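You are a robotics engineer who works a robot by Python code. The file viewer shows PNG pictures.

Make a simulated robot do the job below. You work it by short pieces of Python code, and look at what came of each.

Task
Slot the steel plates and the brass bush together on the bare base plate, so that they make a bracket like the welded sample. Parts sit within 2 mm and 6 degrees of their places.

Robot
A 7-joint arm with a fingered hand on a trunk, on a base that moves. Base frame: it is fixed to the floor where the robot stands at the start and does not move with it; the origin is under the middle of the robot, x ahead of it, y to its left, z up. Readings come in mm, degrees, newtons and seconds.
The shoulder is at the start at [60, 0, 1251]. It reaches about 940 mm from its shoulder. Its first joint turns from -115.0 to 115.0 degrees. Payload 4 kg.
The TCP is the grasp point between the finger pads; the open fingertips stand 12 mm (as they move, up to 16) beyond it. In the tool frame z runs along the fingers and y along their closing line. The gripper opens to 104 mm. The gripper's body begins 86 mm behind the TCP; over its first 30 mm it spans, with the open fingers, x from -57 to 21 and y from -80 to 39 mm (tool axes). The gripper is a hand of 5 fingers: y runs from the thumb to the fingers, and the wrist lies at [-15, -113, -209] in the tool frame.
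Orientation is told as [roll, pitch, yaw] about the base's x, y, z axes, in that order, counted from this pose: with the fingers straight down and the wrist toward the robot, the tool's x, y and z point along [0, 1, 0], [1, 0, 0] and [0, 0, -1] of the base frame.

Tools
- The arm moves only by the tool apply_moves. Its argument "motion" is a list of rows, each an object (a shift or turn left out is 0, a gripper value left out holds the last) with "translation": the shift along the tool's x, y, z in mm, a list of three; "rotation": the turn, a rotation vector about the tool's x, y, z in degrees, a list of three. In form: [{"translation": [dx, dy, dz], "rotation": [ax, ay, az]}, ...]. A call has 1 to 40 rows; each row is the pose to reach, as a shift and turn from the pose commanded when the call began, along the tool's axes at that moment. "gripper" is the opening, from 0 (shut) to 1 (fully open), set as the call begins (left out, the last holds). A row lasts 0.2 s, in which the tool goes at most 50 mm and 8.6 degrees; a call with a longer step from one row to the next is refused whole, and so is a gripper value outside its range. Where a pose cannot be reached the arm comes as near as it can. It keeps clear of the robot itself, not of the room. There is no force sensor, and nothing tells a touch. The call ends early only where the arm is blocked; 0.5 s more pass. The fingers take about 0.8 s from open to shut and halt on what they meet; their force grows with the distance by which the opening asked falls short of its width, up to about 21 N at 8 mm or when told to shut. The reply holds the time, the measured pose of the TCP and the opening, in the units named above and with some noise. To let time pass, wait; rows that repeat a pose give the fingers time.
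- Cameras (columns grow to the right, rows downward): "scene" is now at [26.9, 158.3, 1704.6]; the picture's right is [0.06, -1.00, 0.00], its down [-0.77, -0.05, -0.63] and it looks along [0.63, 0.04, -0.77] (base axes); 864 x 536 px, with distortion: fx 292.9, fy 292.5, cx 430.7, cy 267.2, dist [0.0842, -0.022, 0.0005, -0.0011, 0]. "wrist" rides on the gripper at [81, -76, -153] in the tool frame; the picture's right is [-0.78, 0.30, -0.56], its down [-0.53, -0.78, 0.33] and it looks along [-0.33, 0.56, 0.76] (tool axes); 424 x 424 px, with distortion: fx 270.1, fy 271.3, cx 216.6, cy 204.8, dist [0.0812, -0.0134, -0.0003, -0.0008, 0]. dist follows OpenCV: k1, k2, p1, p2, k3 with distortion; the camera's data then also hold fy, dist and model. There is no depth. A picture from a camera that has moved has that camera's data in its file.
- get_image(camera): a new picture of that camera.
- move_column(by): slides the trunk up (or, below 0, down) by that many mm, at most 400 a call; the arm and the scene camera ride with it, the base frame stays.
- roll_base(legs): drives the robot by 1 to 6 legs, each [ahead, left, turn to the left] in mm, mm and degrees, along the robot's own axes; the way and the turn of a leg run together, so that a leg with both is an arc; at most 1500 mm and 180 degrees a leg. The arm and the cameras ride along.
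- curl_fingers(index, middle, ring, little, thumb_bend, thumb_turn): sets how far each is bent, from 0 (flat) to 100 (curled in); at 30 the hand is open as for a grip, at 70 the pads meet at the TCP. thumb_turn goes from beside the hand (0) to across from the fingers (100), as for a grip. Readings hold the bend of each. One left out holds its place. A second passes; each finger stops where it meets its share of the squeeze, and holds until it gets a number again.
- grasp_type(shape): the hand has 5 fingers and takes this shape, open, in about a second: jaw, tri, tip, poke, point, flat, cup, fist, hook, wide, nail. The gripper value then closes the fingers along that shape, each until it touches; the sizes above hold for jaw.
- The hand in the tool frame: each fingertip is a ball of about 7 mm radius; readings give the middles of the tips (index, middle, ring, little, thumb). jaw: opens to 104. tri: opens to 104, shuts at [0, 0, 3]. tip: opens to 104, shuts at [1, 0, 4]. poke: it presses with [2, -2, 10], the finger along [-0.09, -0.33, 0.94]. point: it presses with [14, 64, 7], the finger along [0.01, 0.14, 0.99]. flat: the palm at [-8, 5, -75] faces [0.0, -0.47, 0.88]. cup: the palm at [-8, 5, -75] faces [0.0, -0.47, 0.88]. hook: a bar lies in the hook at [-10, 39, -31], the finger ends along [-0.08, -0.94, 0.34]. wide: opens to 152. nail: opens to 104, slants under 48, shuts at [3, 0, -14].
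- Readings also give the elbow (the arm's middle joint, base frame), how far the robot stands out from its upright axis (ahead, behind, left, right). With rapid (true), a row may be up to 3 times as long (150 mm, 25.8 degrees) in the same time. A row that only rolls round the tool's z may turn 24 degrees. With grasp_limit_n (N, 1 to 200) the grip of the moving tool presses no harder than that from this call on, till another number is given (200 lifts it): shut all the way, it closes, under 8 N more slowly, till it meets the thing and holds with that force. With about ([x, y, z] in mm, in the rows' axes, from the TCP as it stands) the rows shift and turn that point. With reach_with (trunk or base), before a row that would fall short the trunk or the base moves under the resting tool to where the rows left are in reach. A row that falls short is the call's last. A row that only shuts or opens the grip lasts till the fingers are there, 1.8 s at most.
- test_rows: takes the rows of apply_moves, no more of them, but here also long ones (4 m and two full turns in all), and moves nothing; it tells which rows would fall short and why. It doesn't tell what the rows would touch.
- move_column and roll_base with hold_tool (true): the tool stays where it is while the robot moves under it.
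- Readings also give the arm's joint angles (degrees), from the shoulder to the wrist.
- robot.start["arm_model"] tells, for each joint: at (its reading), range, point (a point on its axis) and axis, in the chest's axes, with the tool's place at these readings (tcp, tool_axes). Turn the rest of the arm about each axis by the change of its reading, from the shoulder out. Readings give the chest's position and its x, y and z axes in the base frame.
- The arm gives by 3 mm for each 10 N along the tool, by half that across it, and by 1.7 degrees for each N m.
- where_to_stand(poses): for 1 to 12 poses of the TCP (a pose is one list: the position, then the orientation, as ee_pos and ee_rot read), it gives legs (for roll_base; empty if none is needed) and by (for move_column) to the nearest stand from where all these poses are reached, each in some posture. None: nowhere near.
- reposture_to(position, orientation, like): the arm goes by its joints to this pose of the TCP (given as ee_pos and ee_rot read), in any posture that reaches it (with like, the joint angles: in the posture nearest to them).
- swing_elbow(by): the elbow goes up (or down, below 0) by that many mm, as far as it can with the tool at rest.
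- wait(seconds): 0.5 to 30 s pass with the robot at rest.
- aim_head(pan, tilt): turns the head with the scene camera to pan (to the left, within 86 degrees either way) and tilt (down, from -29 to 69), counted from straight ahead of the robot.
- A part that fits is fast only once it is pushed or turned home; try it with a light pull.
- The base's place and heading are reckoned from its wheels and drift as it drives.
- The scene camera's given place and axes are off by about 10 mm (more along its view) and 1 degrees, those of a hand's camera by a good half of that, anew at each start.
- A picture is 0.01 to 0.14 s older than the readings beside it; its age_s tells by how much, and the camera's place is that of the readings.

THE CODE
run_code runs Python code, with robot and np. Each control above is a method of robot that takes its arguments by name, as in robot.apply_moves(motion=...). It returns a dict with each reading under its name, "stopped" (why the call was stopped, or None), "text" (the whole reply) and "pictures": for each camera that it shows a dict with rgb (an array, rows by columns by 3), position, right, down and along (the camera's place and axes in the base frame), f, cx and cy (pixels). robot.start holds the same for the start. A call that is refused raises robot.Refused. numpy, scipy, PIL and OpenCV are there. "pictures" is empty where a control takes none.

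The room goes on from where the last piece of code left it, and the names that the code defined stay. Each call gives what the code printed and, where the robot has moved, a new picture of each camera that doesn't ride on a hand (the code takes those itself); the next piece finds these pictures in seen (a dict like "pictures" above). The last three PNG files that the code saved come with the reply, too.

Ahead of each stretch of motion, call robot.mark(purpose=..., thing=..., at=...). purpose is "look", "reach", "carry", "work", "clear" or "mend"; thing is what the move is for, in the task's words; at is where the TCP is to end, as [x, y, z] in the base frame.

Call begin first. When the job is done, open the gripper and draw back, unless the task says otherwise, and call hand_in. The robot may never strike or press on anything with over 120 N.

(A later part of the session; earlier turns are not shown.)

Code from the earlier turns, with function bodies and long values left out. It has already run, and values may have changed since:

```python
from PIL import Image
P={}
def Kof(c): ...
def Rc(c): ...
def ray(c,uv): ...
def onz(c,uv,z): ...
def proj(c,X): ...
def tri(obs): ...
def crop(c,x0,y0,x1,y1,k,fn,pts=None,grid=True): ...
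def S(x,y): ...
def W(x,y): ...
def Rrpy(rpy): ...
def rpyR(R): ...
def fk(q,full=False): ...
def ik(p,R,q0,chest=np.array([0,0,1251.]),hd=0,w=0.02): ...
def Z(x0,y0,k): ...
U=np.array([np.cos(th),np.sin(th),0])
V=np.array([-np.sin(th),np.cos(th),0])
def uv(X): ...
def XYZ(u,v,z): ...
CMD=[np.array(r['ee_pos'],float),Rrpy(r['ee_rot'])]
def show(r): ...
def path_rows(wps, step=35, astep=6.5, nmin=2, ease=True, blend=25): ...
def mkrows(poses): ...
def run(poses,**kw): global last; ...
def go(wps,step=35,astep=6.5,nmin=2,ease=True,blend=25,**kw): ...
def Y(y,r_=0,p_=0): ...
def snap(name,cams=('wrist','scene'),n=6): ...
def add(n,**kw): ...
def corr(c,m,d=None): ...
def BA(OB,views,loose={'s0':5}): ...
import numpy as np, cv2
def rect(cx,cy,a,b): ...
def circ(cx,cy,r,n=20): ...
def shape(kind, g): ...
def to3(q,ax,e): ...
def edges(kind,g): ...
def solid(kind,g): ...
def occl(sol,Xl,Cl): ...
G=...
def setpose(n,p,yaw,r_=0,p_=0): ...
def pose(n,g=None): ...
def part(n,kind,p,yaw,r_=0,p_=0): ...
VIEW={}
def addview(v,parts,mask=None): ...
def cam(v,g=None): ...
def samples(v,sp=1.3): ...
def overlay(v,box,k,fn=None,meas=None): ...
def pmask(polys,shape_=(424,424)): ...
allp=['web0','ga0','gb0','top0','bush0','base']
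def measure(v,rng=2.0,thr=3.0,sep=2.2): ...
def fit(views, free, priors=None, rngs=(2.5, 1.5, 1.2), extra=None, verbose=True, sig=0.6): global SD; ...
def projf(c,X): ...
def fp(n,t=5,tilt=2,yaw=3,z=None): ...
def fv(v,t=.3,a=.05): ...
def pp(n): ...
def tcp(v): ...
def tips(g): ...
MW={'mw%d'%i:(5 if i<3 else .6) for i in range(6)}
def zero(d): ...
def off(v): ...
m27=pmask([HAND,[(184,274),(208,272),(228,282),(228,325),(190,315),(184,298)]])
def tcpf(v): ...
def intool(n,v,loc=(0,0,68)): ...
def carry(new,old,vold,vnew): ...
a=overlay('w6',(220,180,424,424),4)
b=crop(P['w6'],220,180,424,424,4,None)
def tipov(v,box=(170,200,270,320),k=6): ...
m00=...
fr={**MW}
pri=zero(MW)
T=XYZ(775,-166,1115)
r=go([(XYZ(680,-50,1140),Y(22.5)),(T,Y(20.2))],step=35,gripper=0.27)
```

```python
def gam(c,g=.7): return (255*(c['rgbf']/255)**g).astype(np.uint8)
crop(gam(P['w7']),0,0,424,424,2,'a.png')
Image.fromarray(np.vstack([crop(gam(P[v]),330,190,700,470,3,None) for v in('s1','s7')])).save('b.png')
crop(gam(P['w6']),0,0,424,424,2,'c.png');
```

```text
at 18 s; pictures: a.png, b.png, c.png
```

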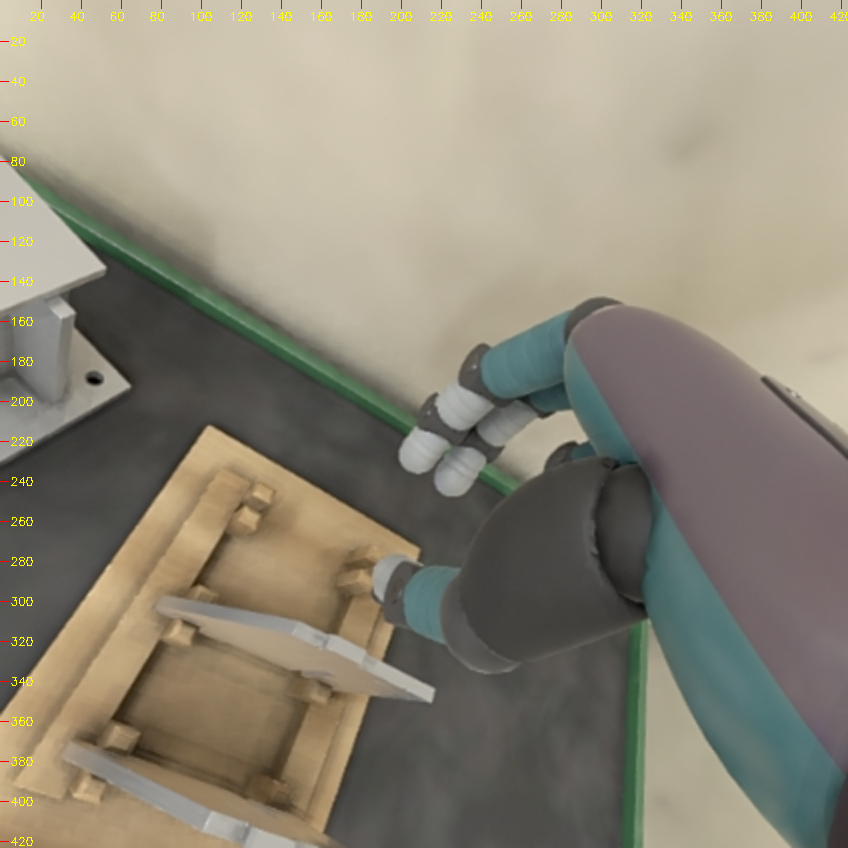

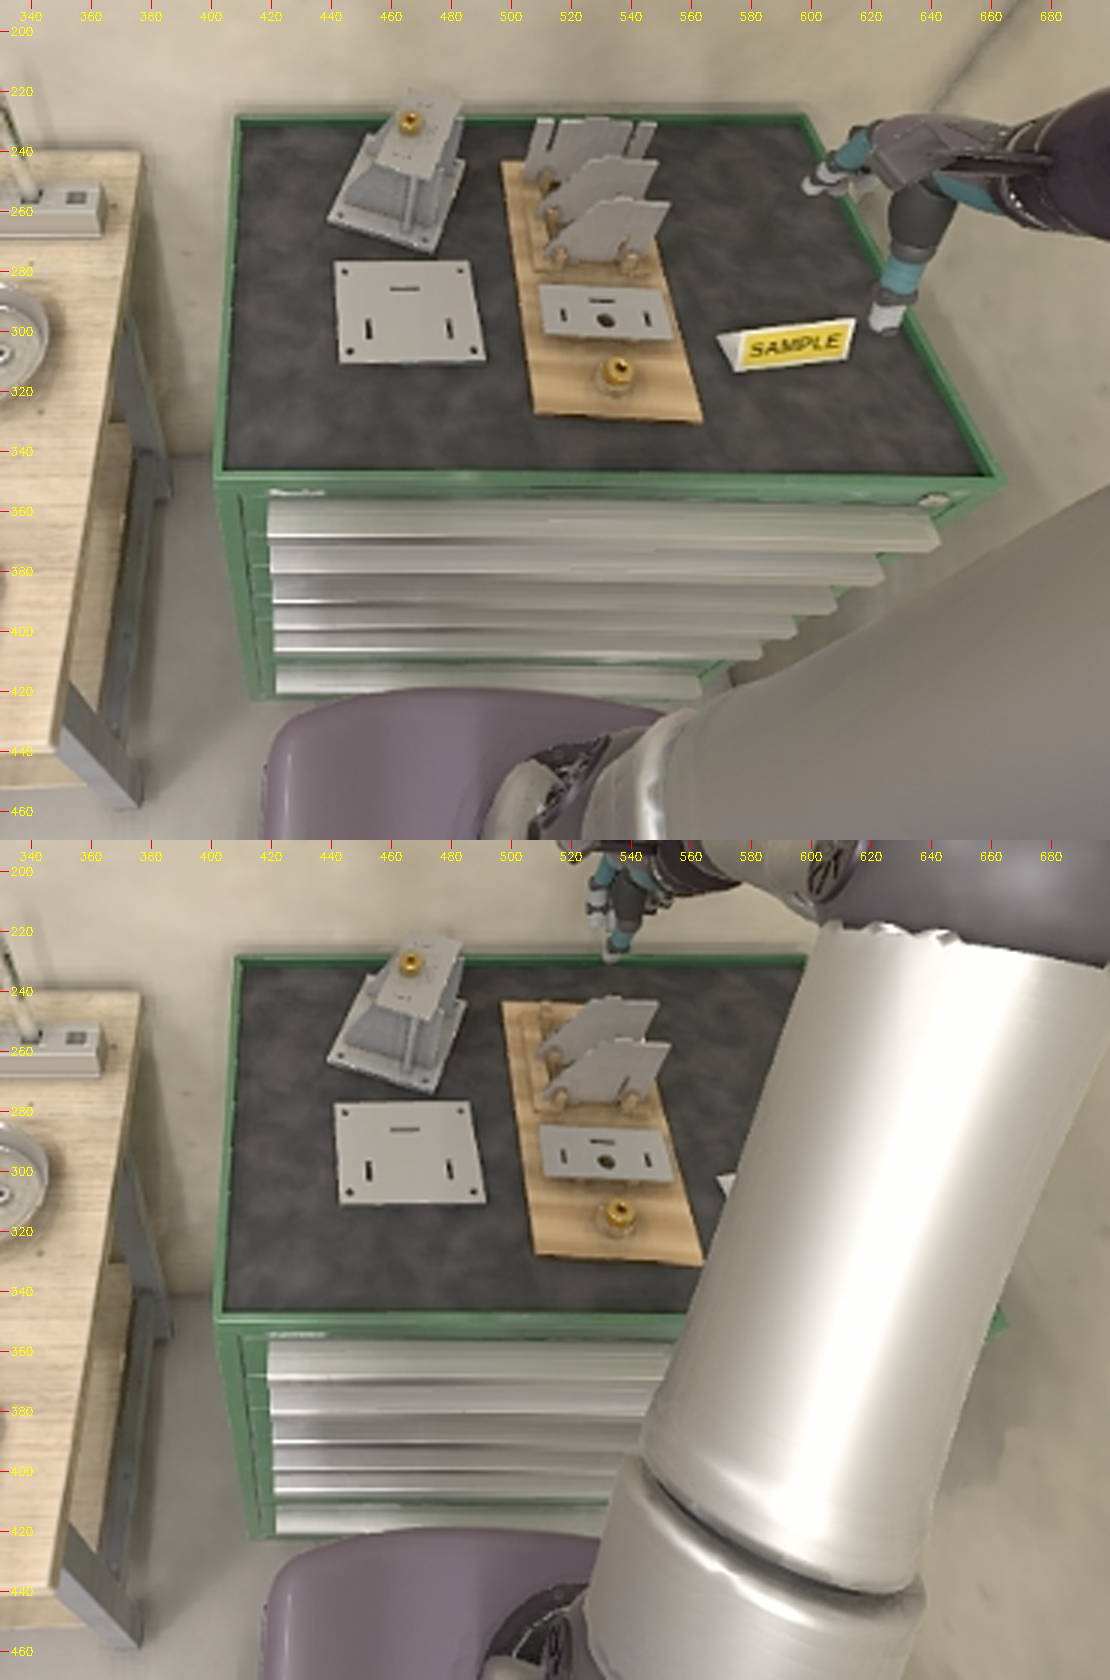

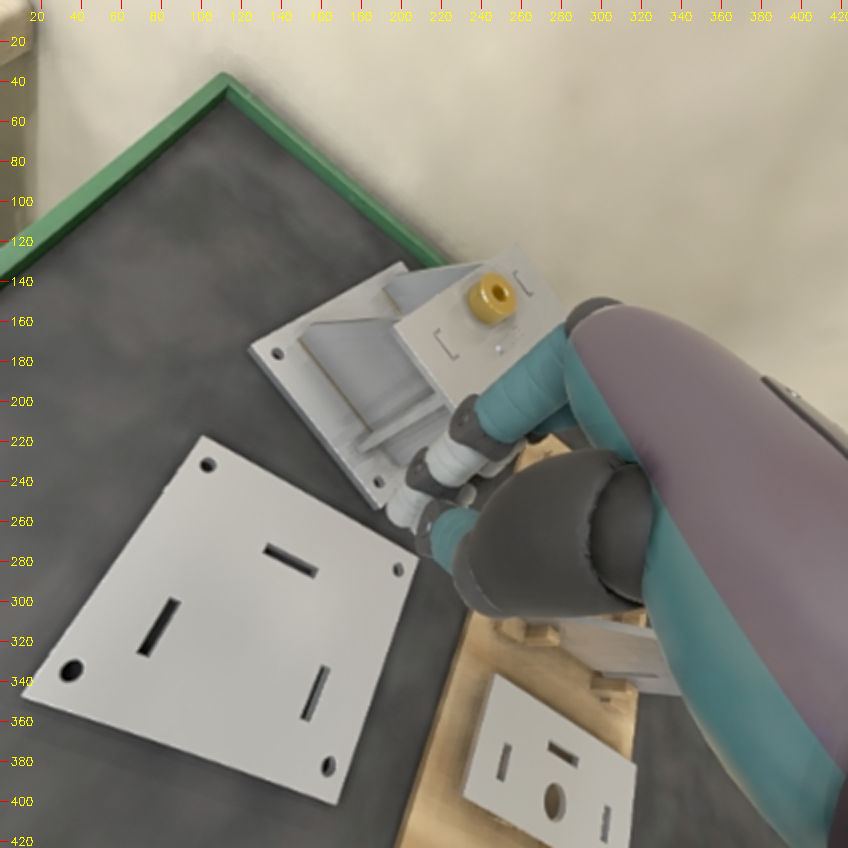

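```python
def ortho(v,z=962,ur=(400,1020),vr=(-560,280),k=1):
    uu,vv=np.meshgrid(np.arange(ur[1],ur[0],-1/k),np.arange(vr[1],vr[0],-1/k),indexing='ij')
    X=uu.reshape(-1,1)*U+vv.reshape(-1,1)*V+[0,0,z];c=cam(v);q=projf(c,X);Xc=(X-c['position'])@Rc(c)
    q[(Xc[:,2]<10)|(np.hypot(Xc[:,0],Xc[:,1])>1.7*Xc[:,2])]=-10
    return cv2.remap(gam(P[v]),q[:,0].reshape(uu.shape).astype(np.float32),q[:,1].reshape(uu.shape).astype(np.float32),cv2.INTER_LINEAR)
Image.fromarray(np.vstack([np.hstack([ortho('w6'),ortho('w7')]),np.hstack([ortho('s6'),ortho('s7')])])).save('a.png')
a=P['s3']['rgbf'];b=P['s7']['rgbf'];d=np.abs(a*b.mean()/a.mean()-b).mean(2)
Image.fromarray(np.clip(d*6,0,255).astype(np.uint8)).resize((1728,1072)).save('b.png')
```

```text
at 18 s; pictures: a.png, b.png
```

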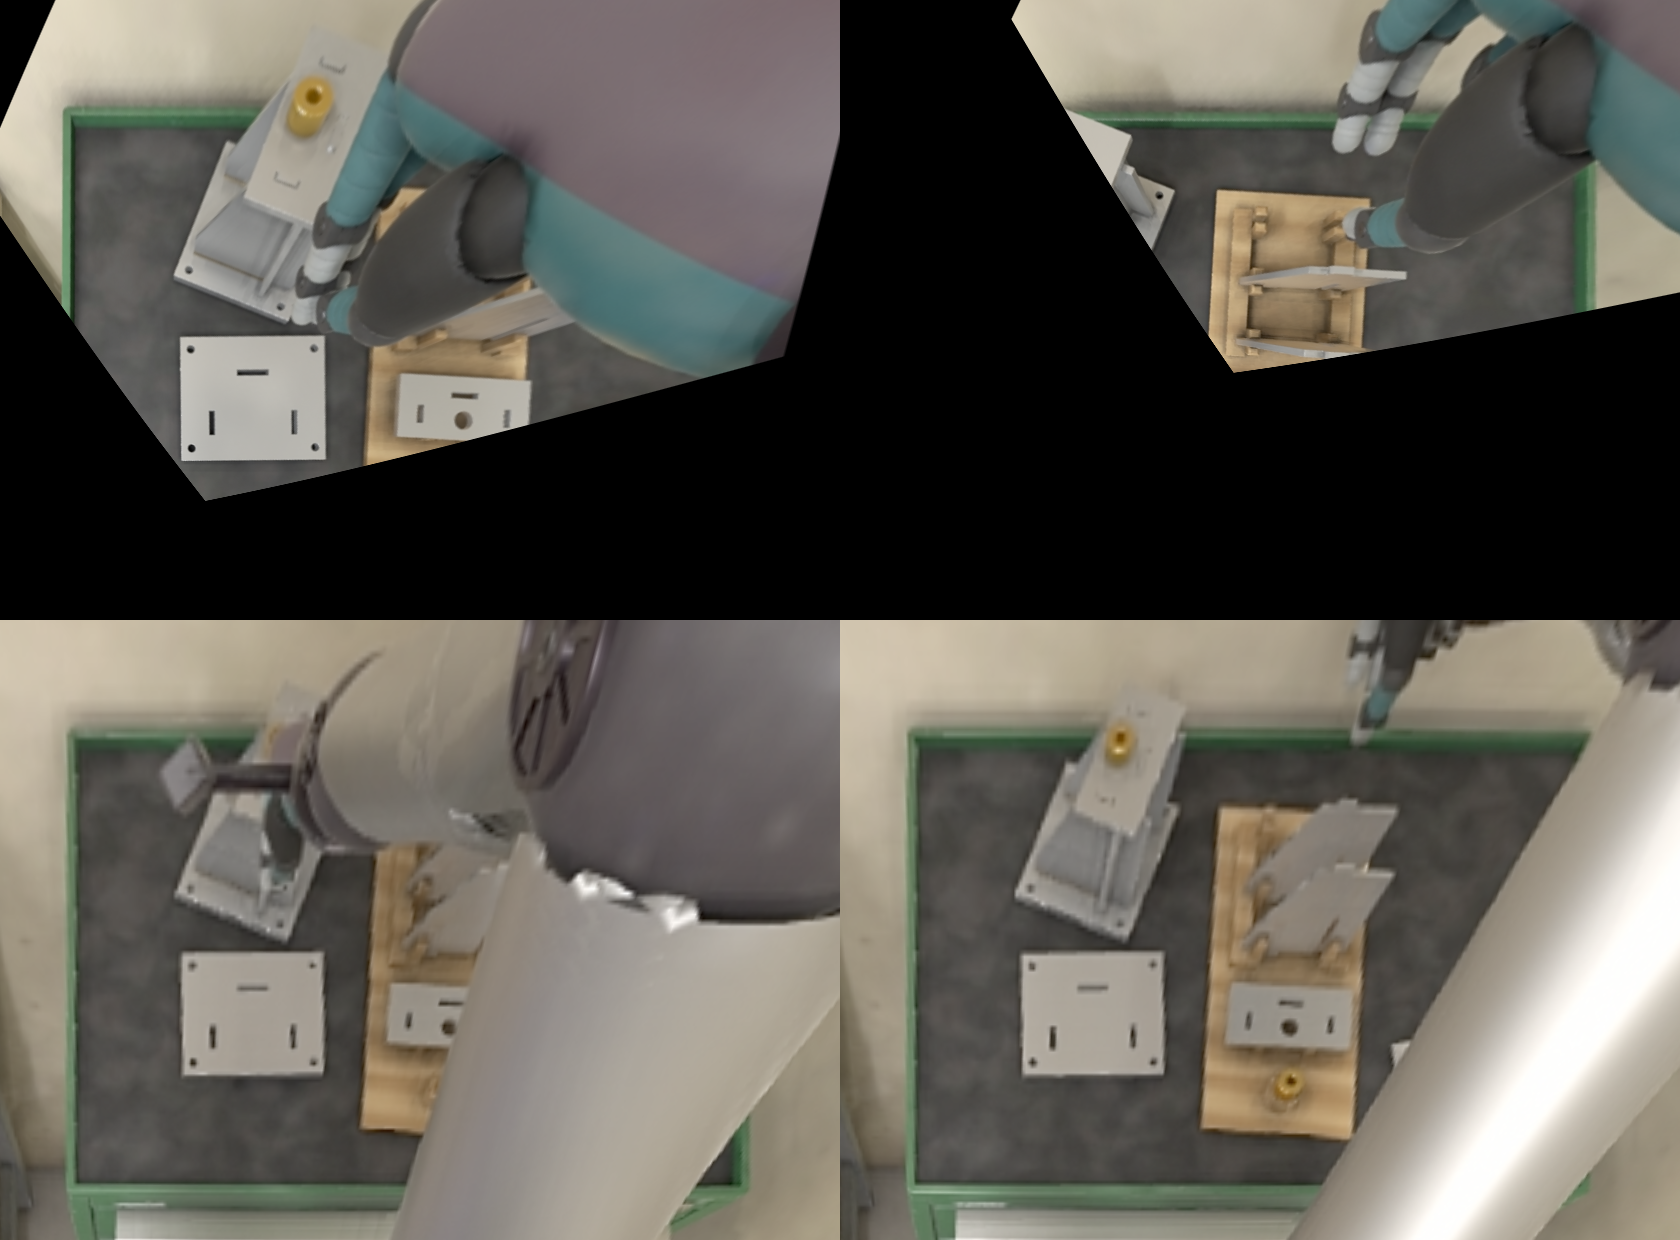

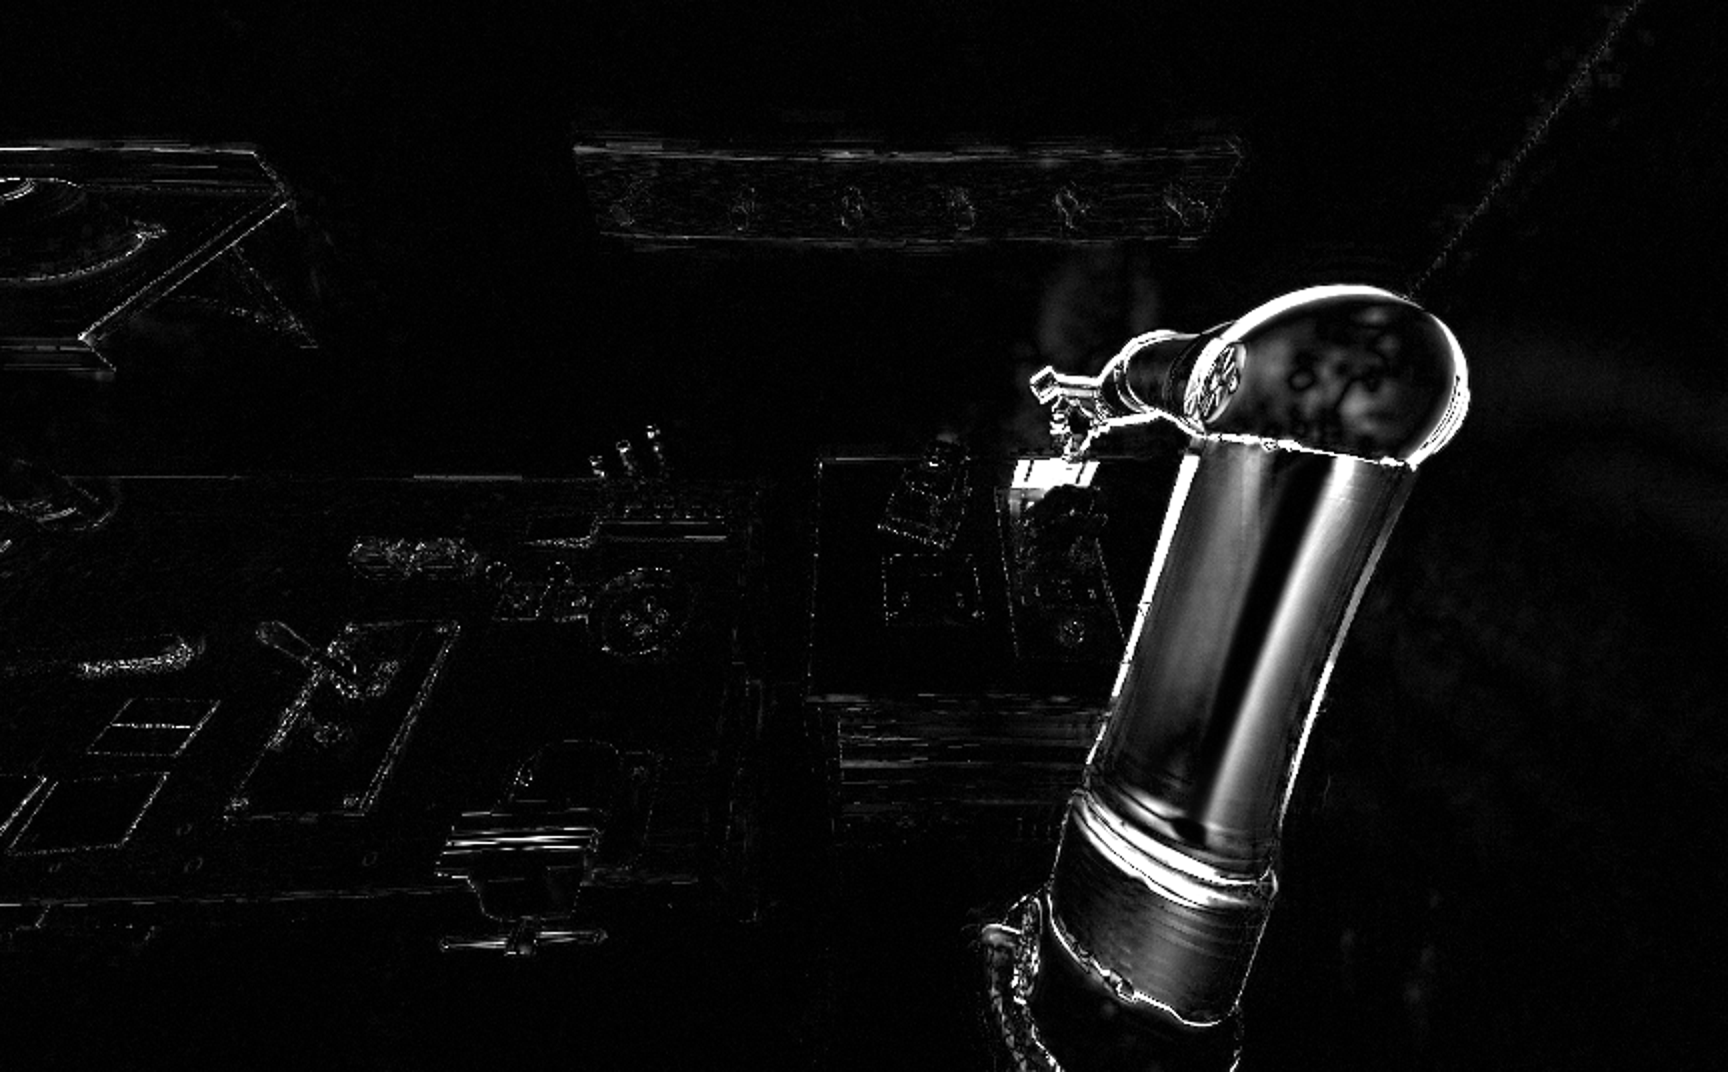

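```python
crop(gam(P['s7']),350,210,450,470,4,'a.png')
c=cam('s7');print('floor/wall',uv(onz(c,[(390,341),(398,341),(390,346)],0)))
print('cab floor front left',uv(onz(c,[(414,423)],0)))
print('rear lip',uv(onz(c,[(408,227.5),(500,227.5),(590,227.5)],975)))
Image.fromarray(np.hstack([crop(gam(P['w7'],.6),0,60,220,240,4,None),crop(gam(P['w6'],.6),80,10,300,190,4,None)])).save('b.png')
crop(gam(P['w6'],.8),230,195,310,255,10,'c.png');
```

```text
floor/wall [[920.52 371.69   0.  ]
 [919.92 322.59   0.  ]
 [888.27 369.03   0.  ]]
cab floor front left [[474.41 211.07   0.  ]]
rear lip [[ 899.78  210.54  975.  ]
 [ 898.72 -117.88  975.  ]
 [ 895.16 -431.03  975.  ]]
at 18 s; pictures: a.png, b.png, c.png
```

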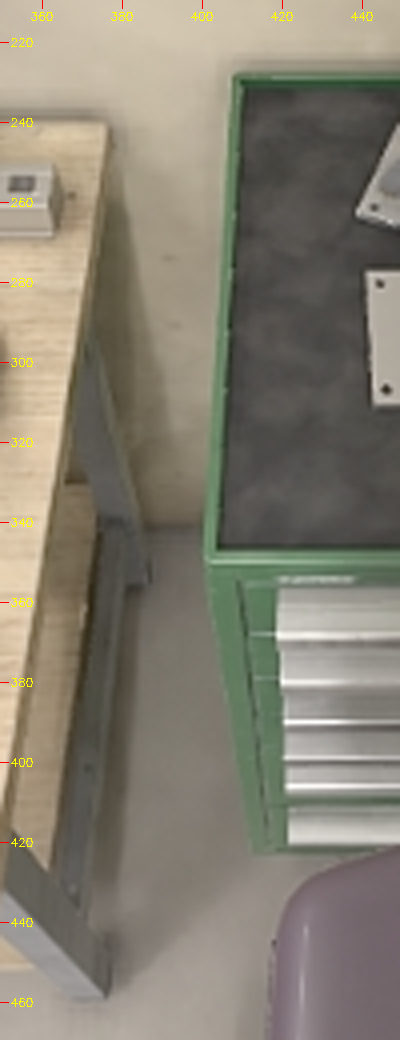

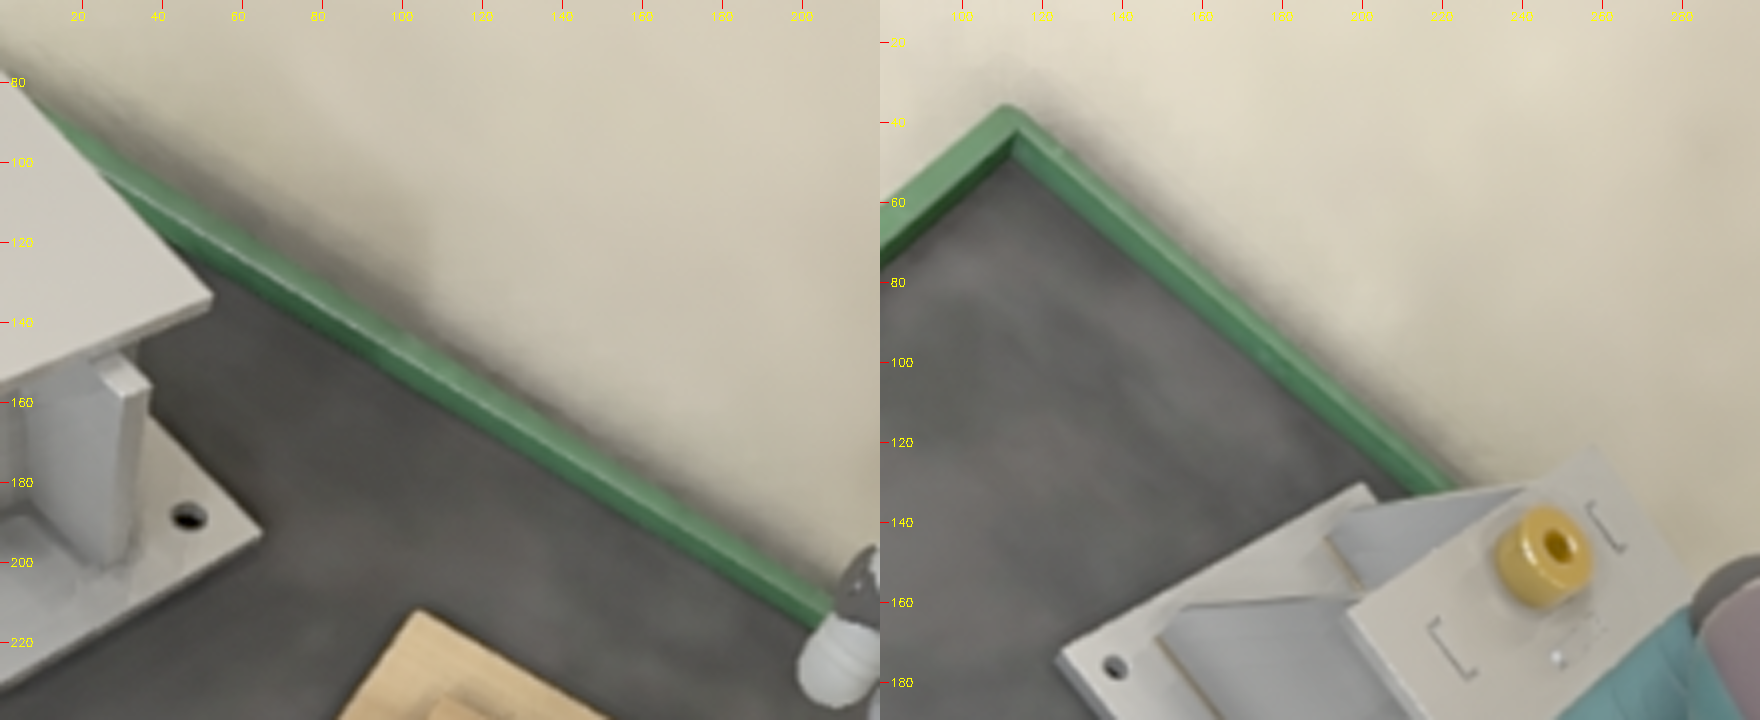

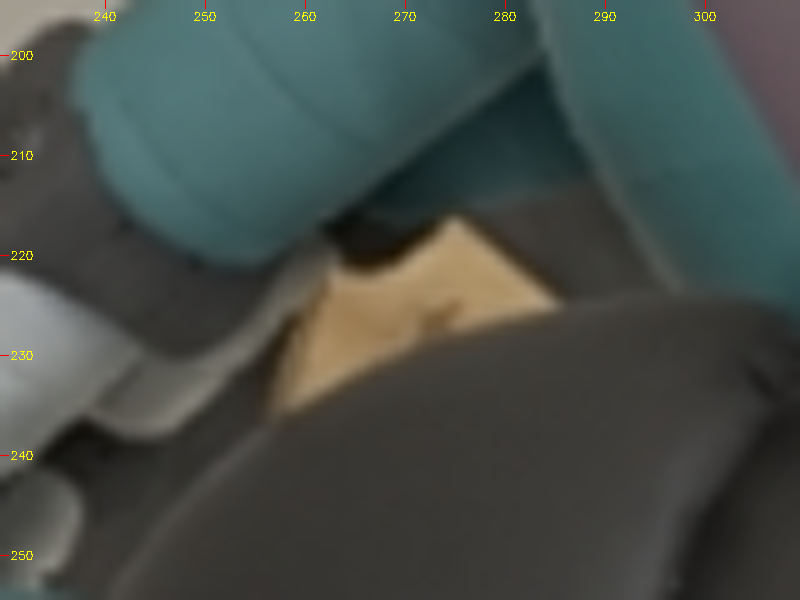

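```python
T=XYZ(480,-330,1230)
robot.mark(purpose='mend',thing='look for the fallen steel web plate',at=T.tolist())
r=go([(XYZ(740,-190,1170),Y(18)),(T,Y(5))],step=42)
snap('8')
crop(gam(P['w8']),0,0,424,424,2,'a.png');crop(gam(P['s8']),330,190,730,500,4,'b.png');
```

```text
t 21.4 stop None uvz [ 480.25 -328.98 1228.8 ] rot [0.2, 0.1, 4.9] w 25.3 | cmd [ 480. -330. 1230.] [0. 0. 5.] q [51.8, 8.7, 1.7, 108.1, 35.0, 36.9, -58.5]
at 21 s; pictures: scene, a.png, b.png
```

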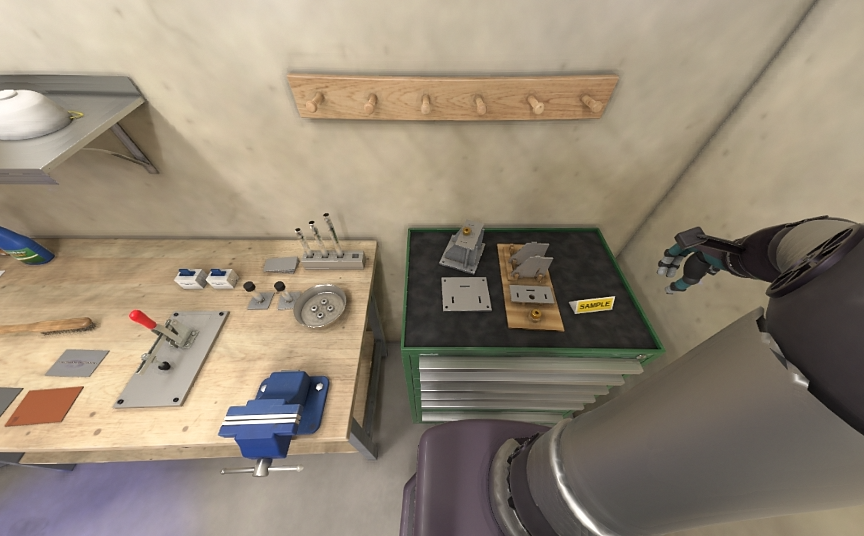

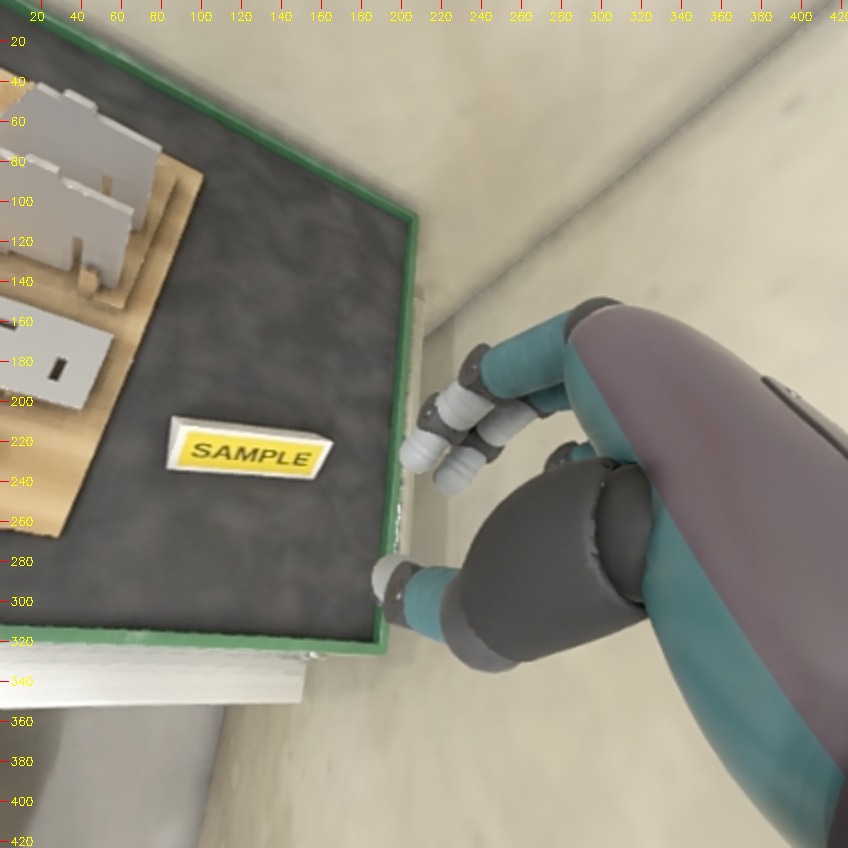

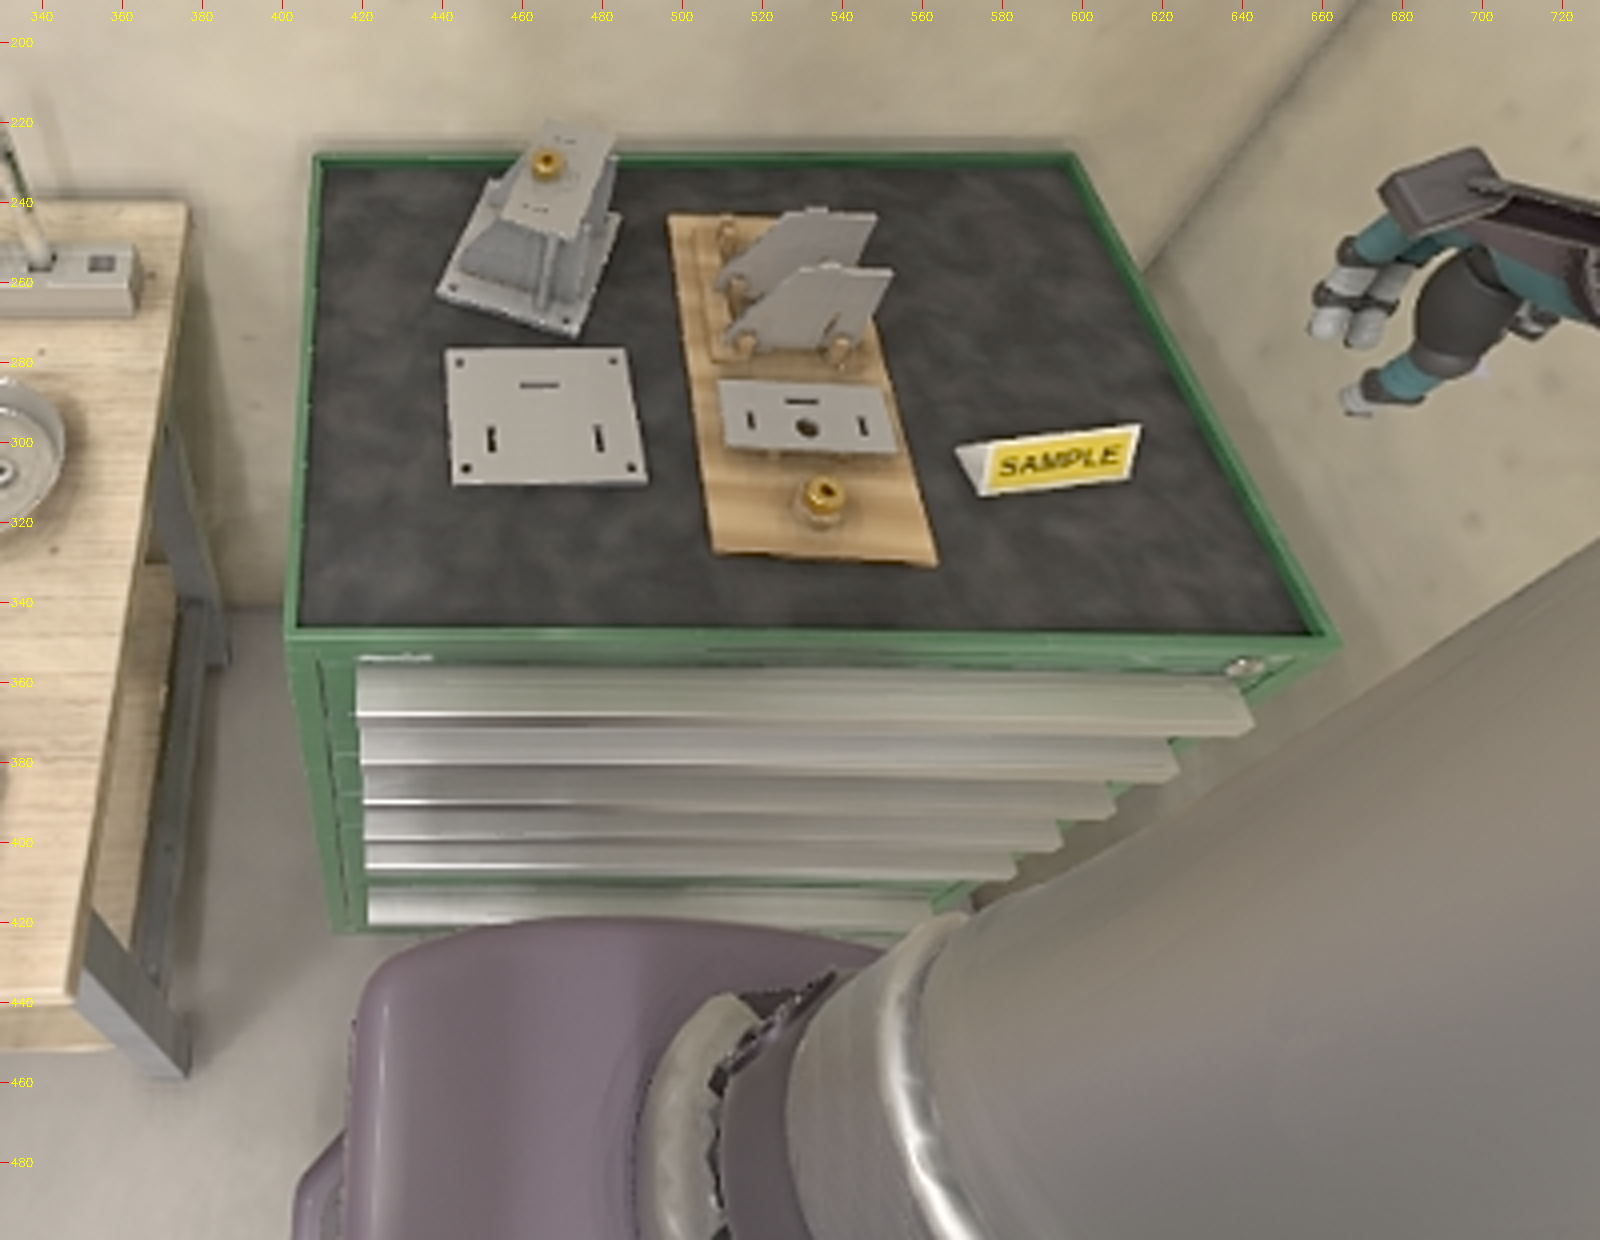

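```python
robot.mark(purpose='mend',thing='look for the fallen steel web plate',at=CMD[0].tolist())
last=robot.aim_head(pan=80,tilt=62);snap('9a',('scene',))
Image.fromarray(P['s9a']['rgb']).resize((1728,1072),Image.LANCZOS).save('a.png')
last=robot.aim_head(pan=-75,tilt=62);snap('9b',('scene',))
Image.fromarray(P['s9b']['rgb']).resize((1728,1072),Image.LANCZOS).save('b.png')
```

```text
at 26 s; pictures: scene, a.png, b.png
```

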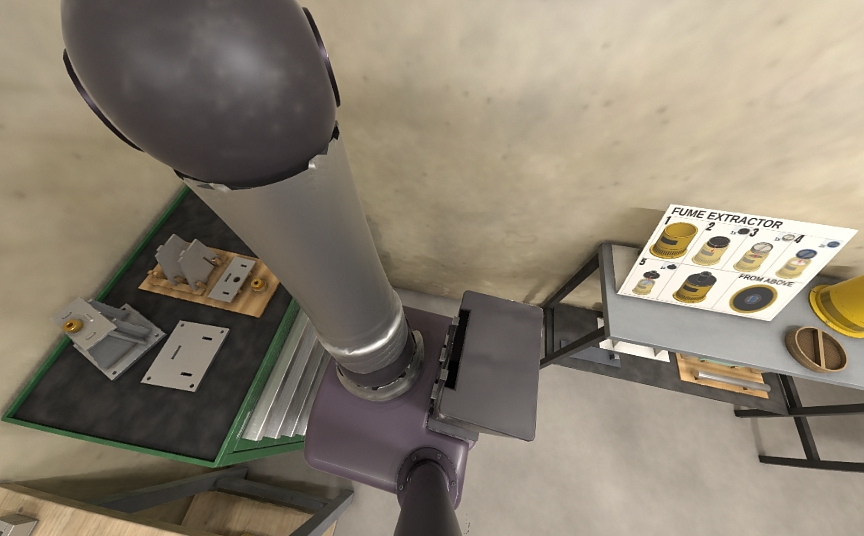

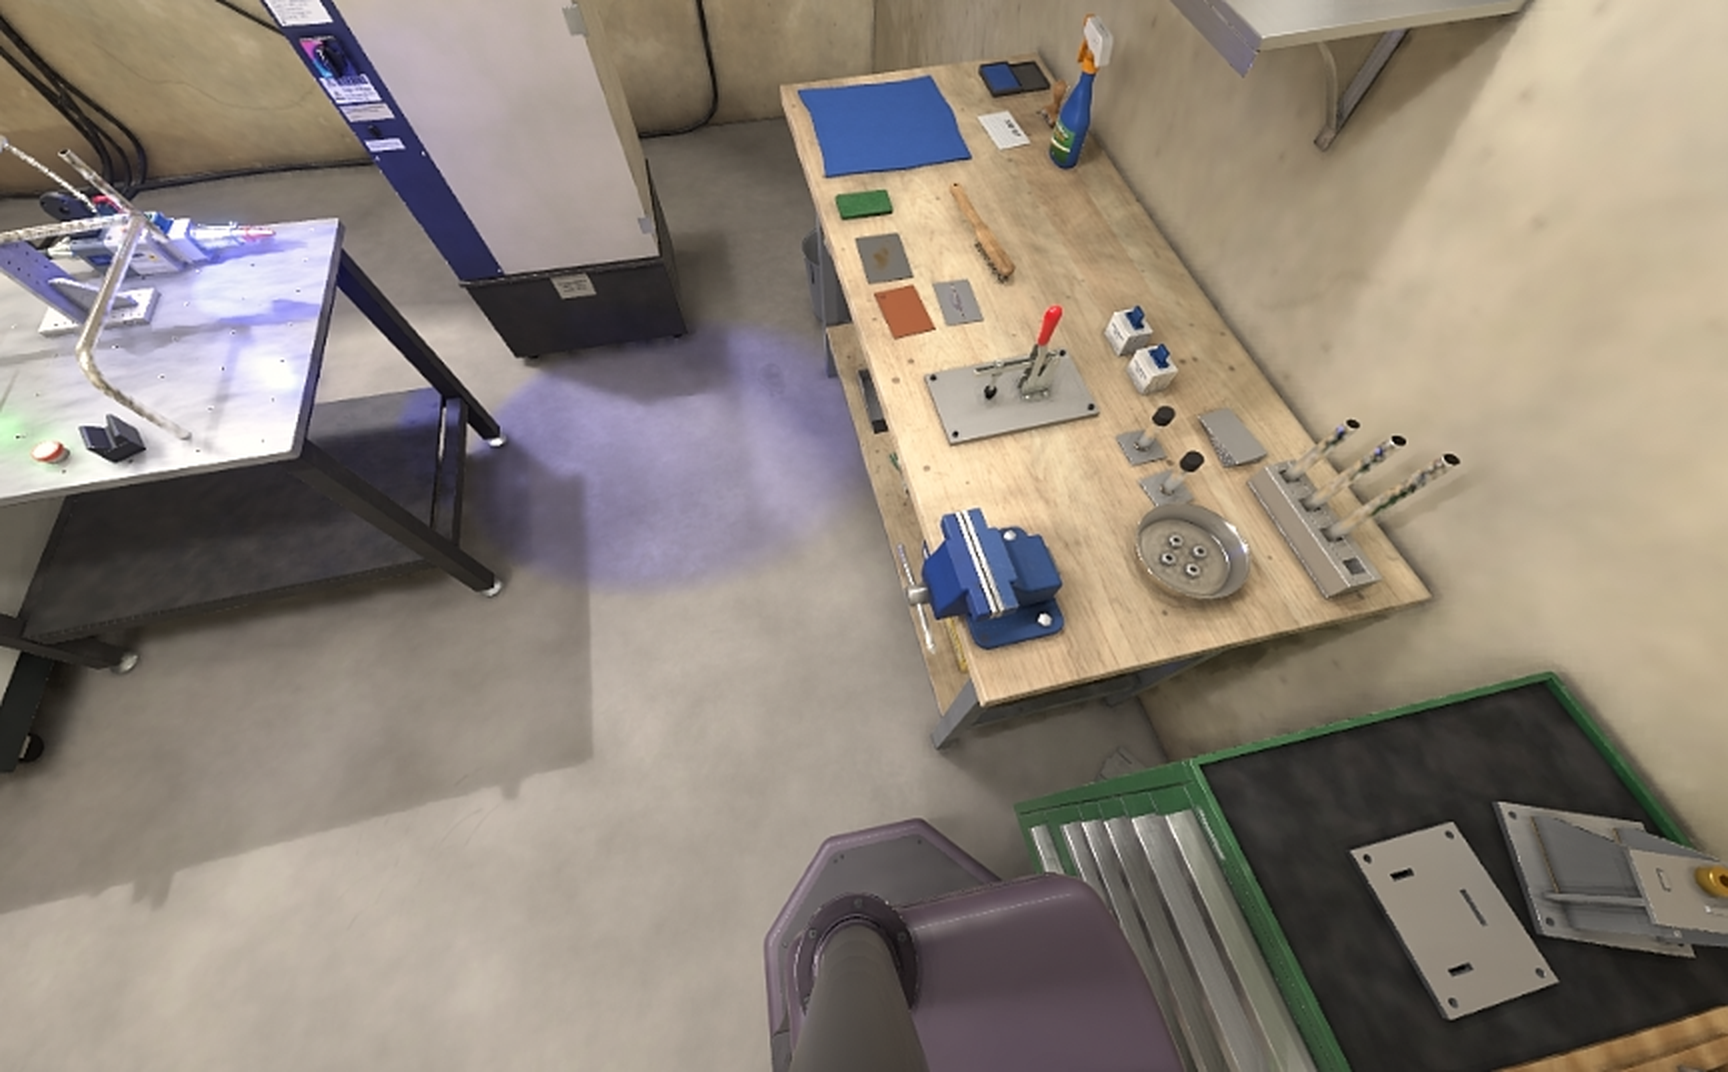

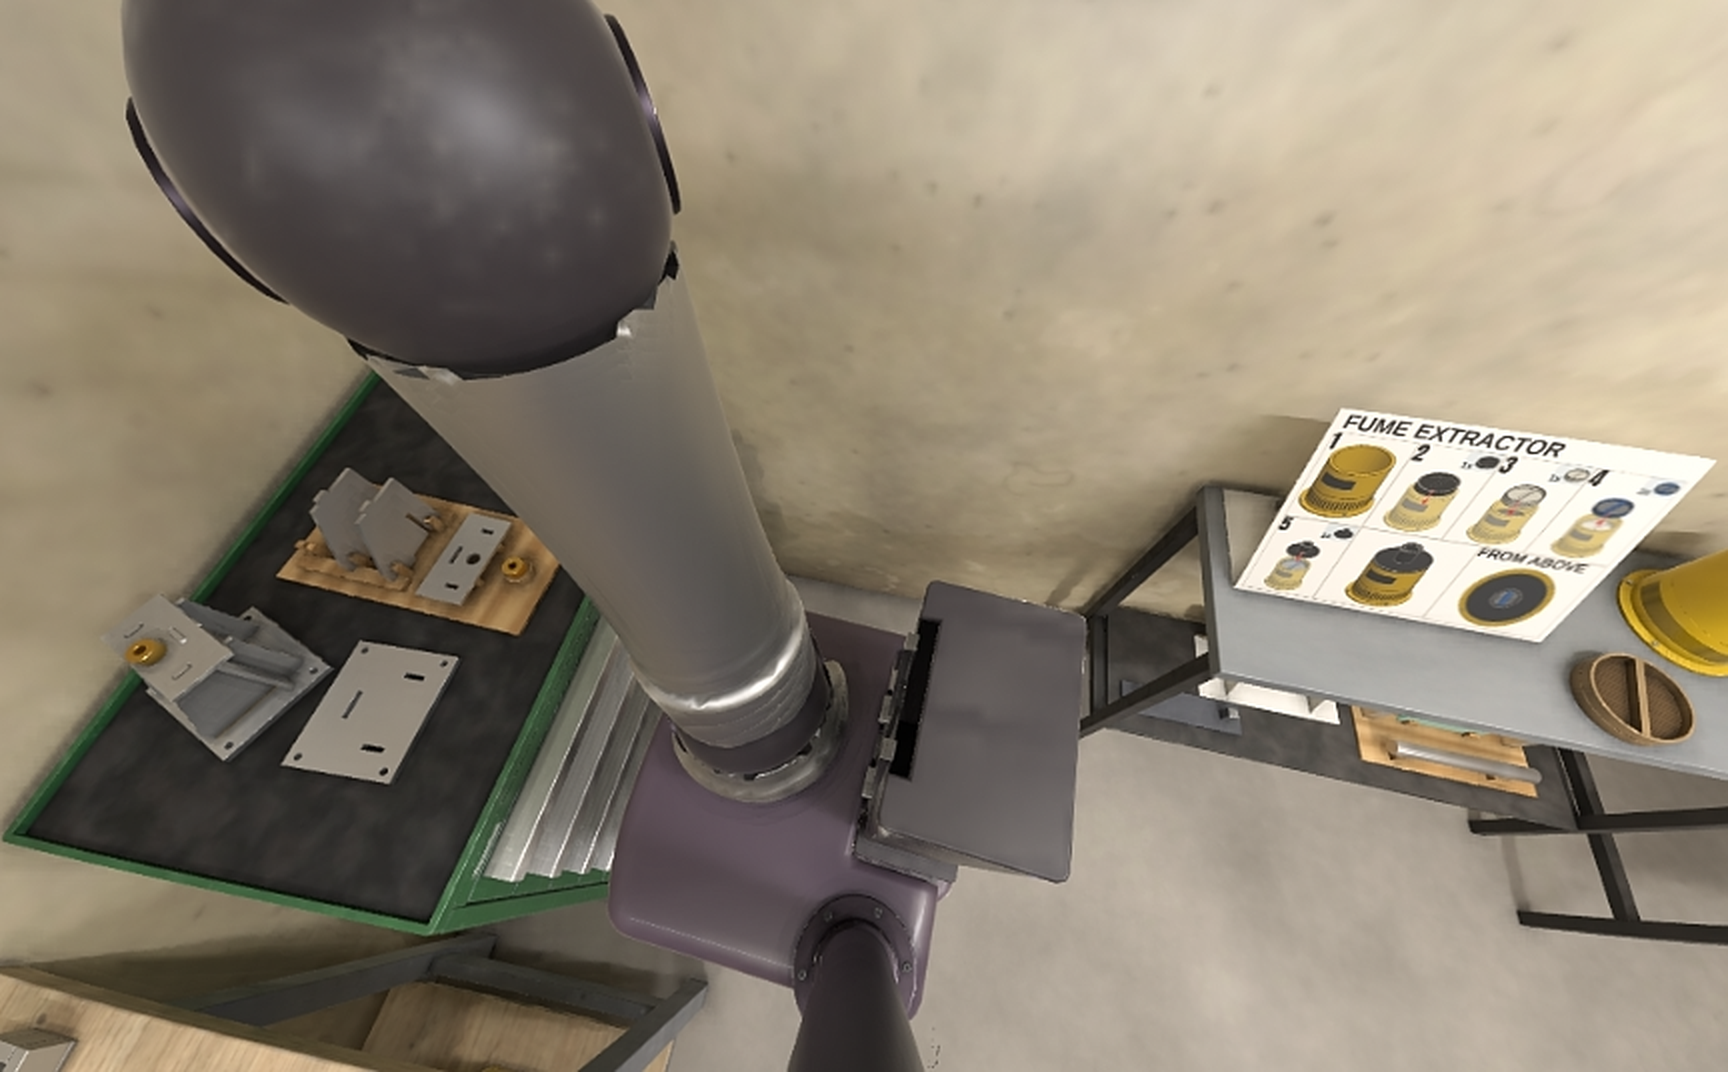

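```python
def enh(c,box,k,fn=None,lo=None,hi=None):
    x0,y0,x1,y1=box;im=c['rgbf'];sub=im[y0:y1,x0:x1];lo=np.percentile(sub,1) if lo is None else lo;hi=np.percentile(sub,97) if hi is None else hi
    return crop(np.clip((im-lo)/(hi-lo)*255,0,255).astype(np.uint8),x0,y0,x1,y1,k,fn)
enh(P['s9a'],(510,340,610,410),12,'a.png',40,140)
c=cam('s9a');print(c['position'],uv(c['position']));print(uv(onz(c,[(560,382),(551,387),(561,373),(573,383)],3)))
print(uv(onz(c,[(507,402),(470,372),(567,347),(583,378)],0)))
```

```text
[ -31.28  220.41 1685.68] [  59.2   214.6  1685.68]
[[788.73 240.57   3.  ]
 [732.06 228.7    3.  ]
 [814.38 280.31   3.  ]
 [852.4  221.2    3.  ]]
[[482.49 214.43   0.  ]
 [341.68 396.45   0.  ]
 [910.76 398.75   0.  ]
 [916.6  232.14   0.  ]]
at 26 s; pictures: a.png
```

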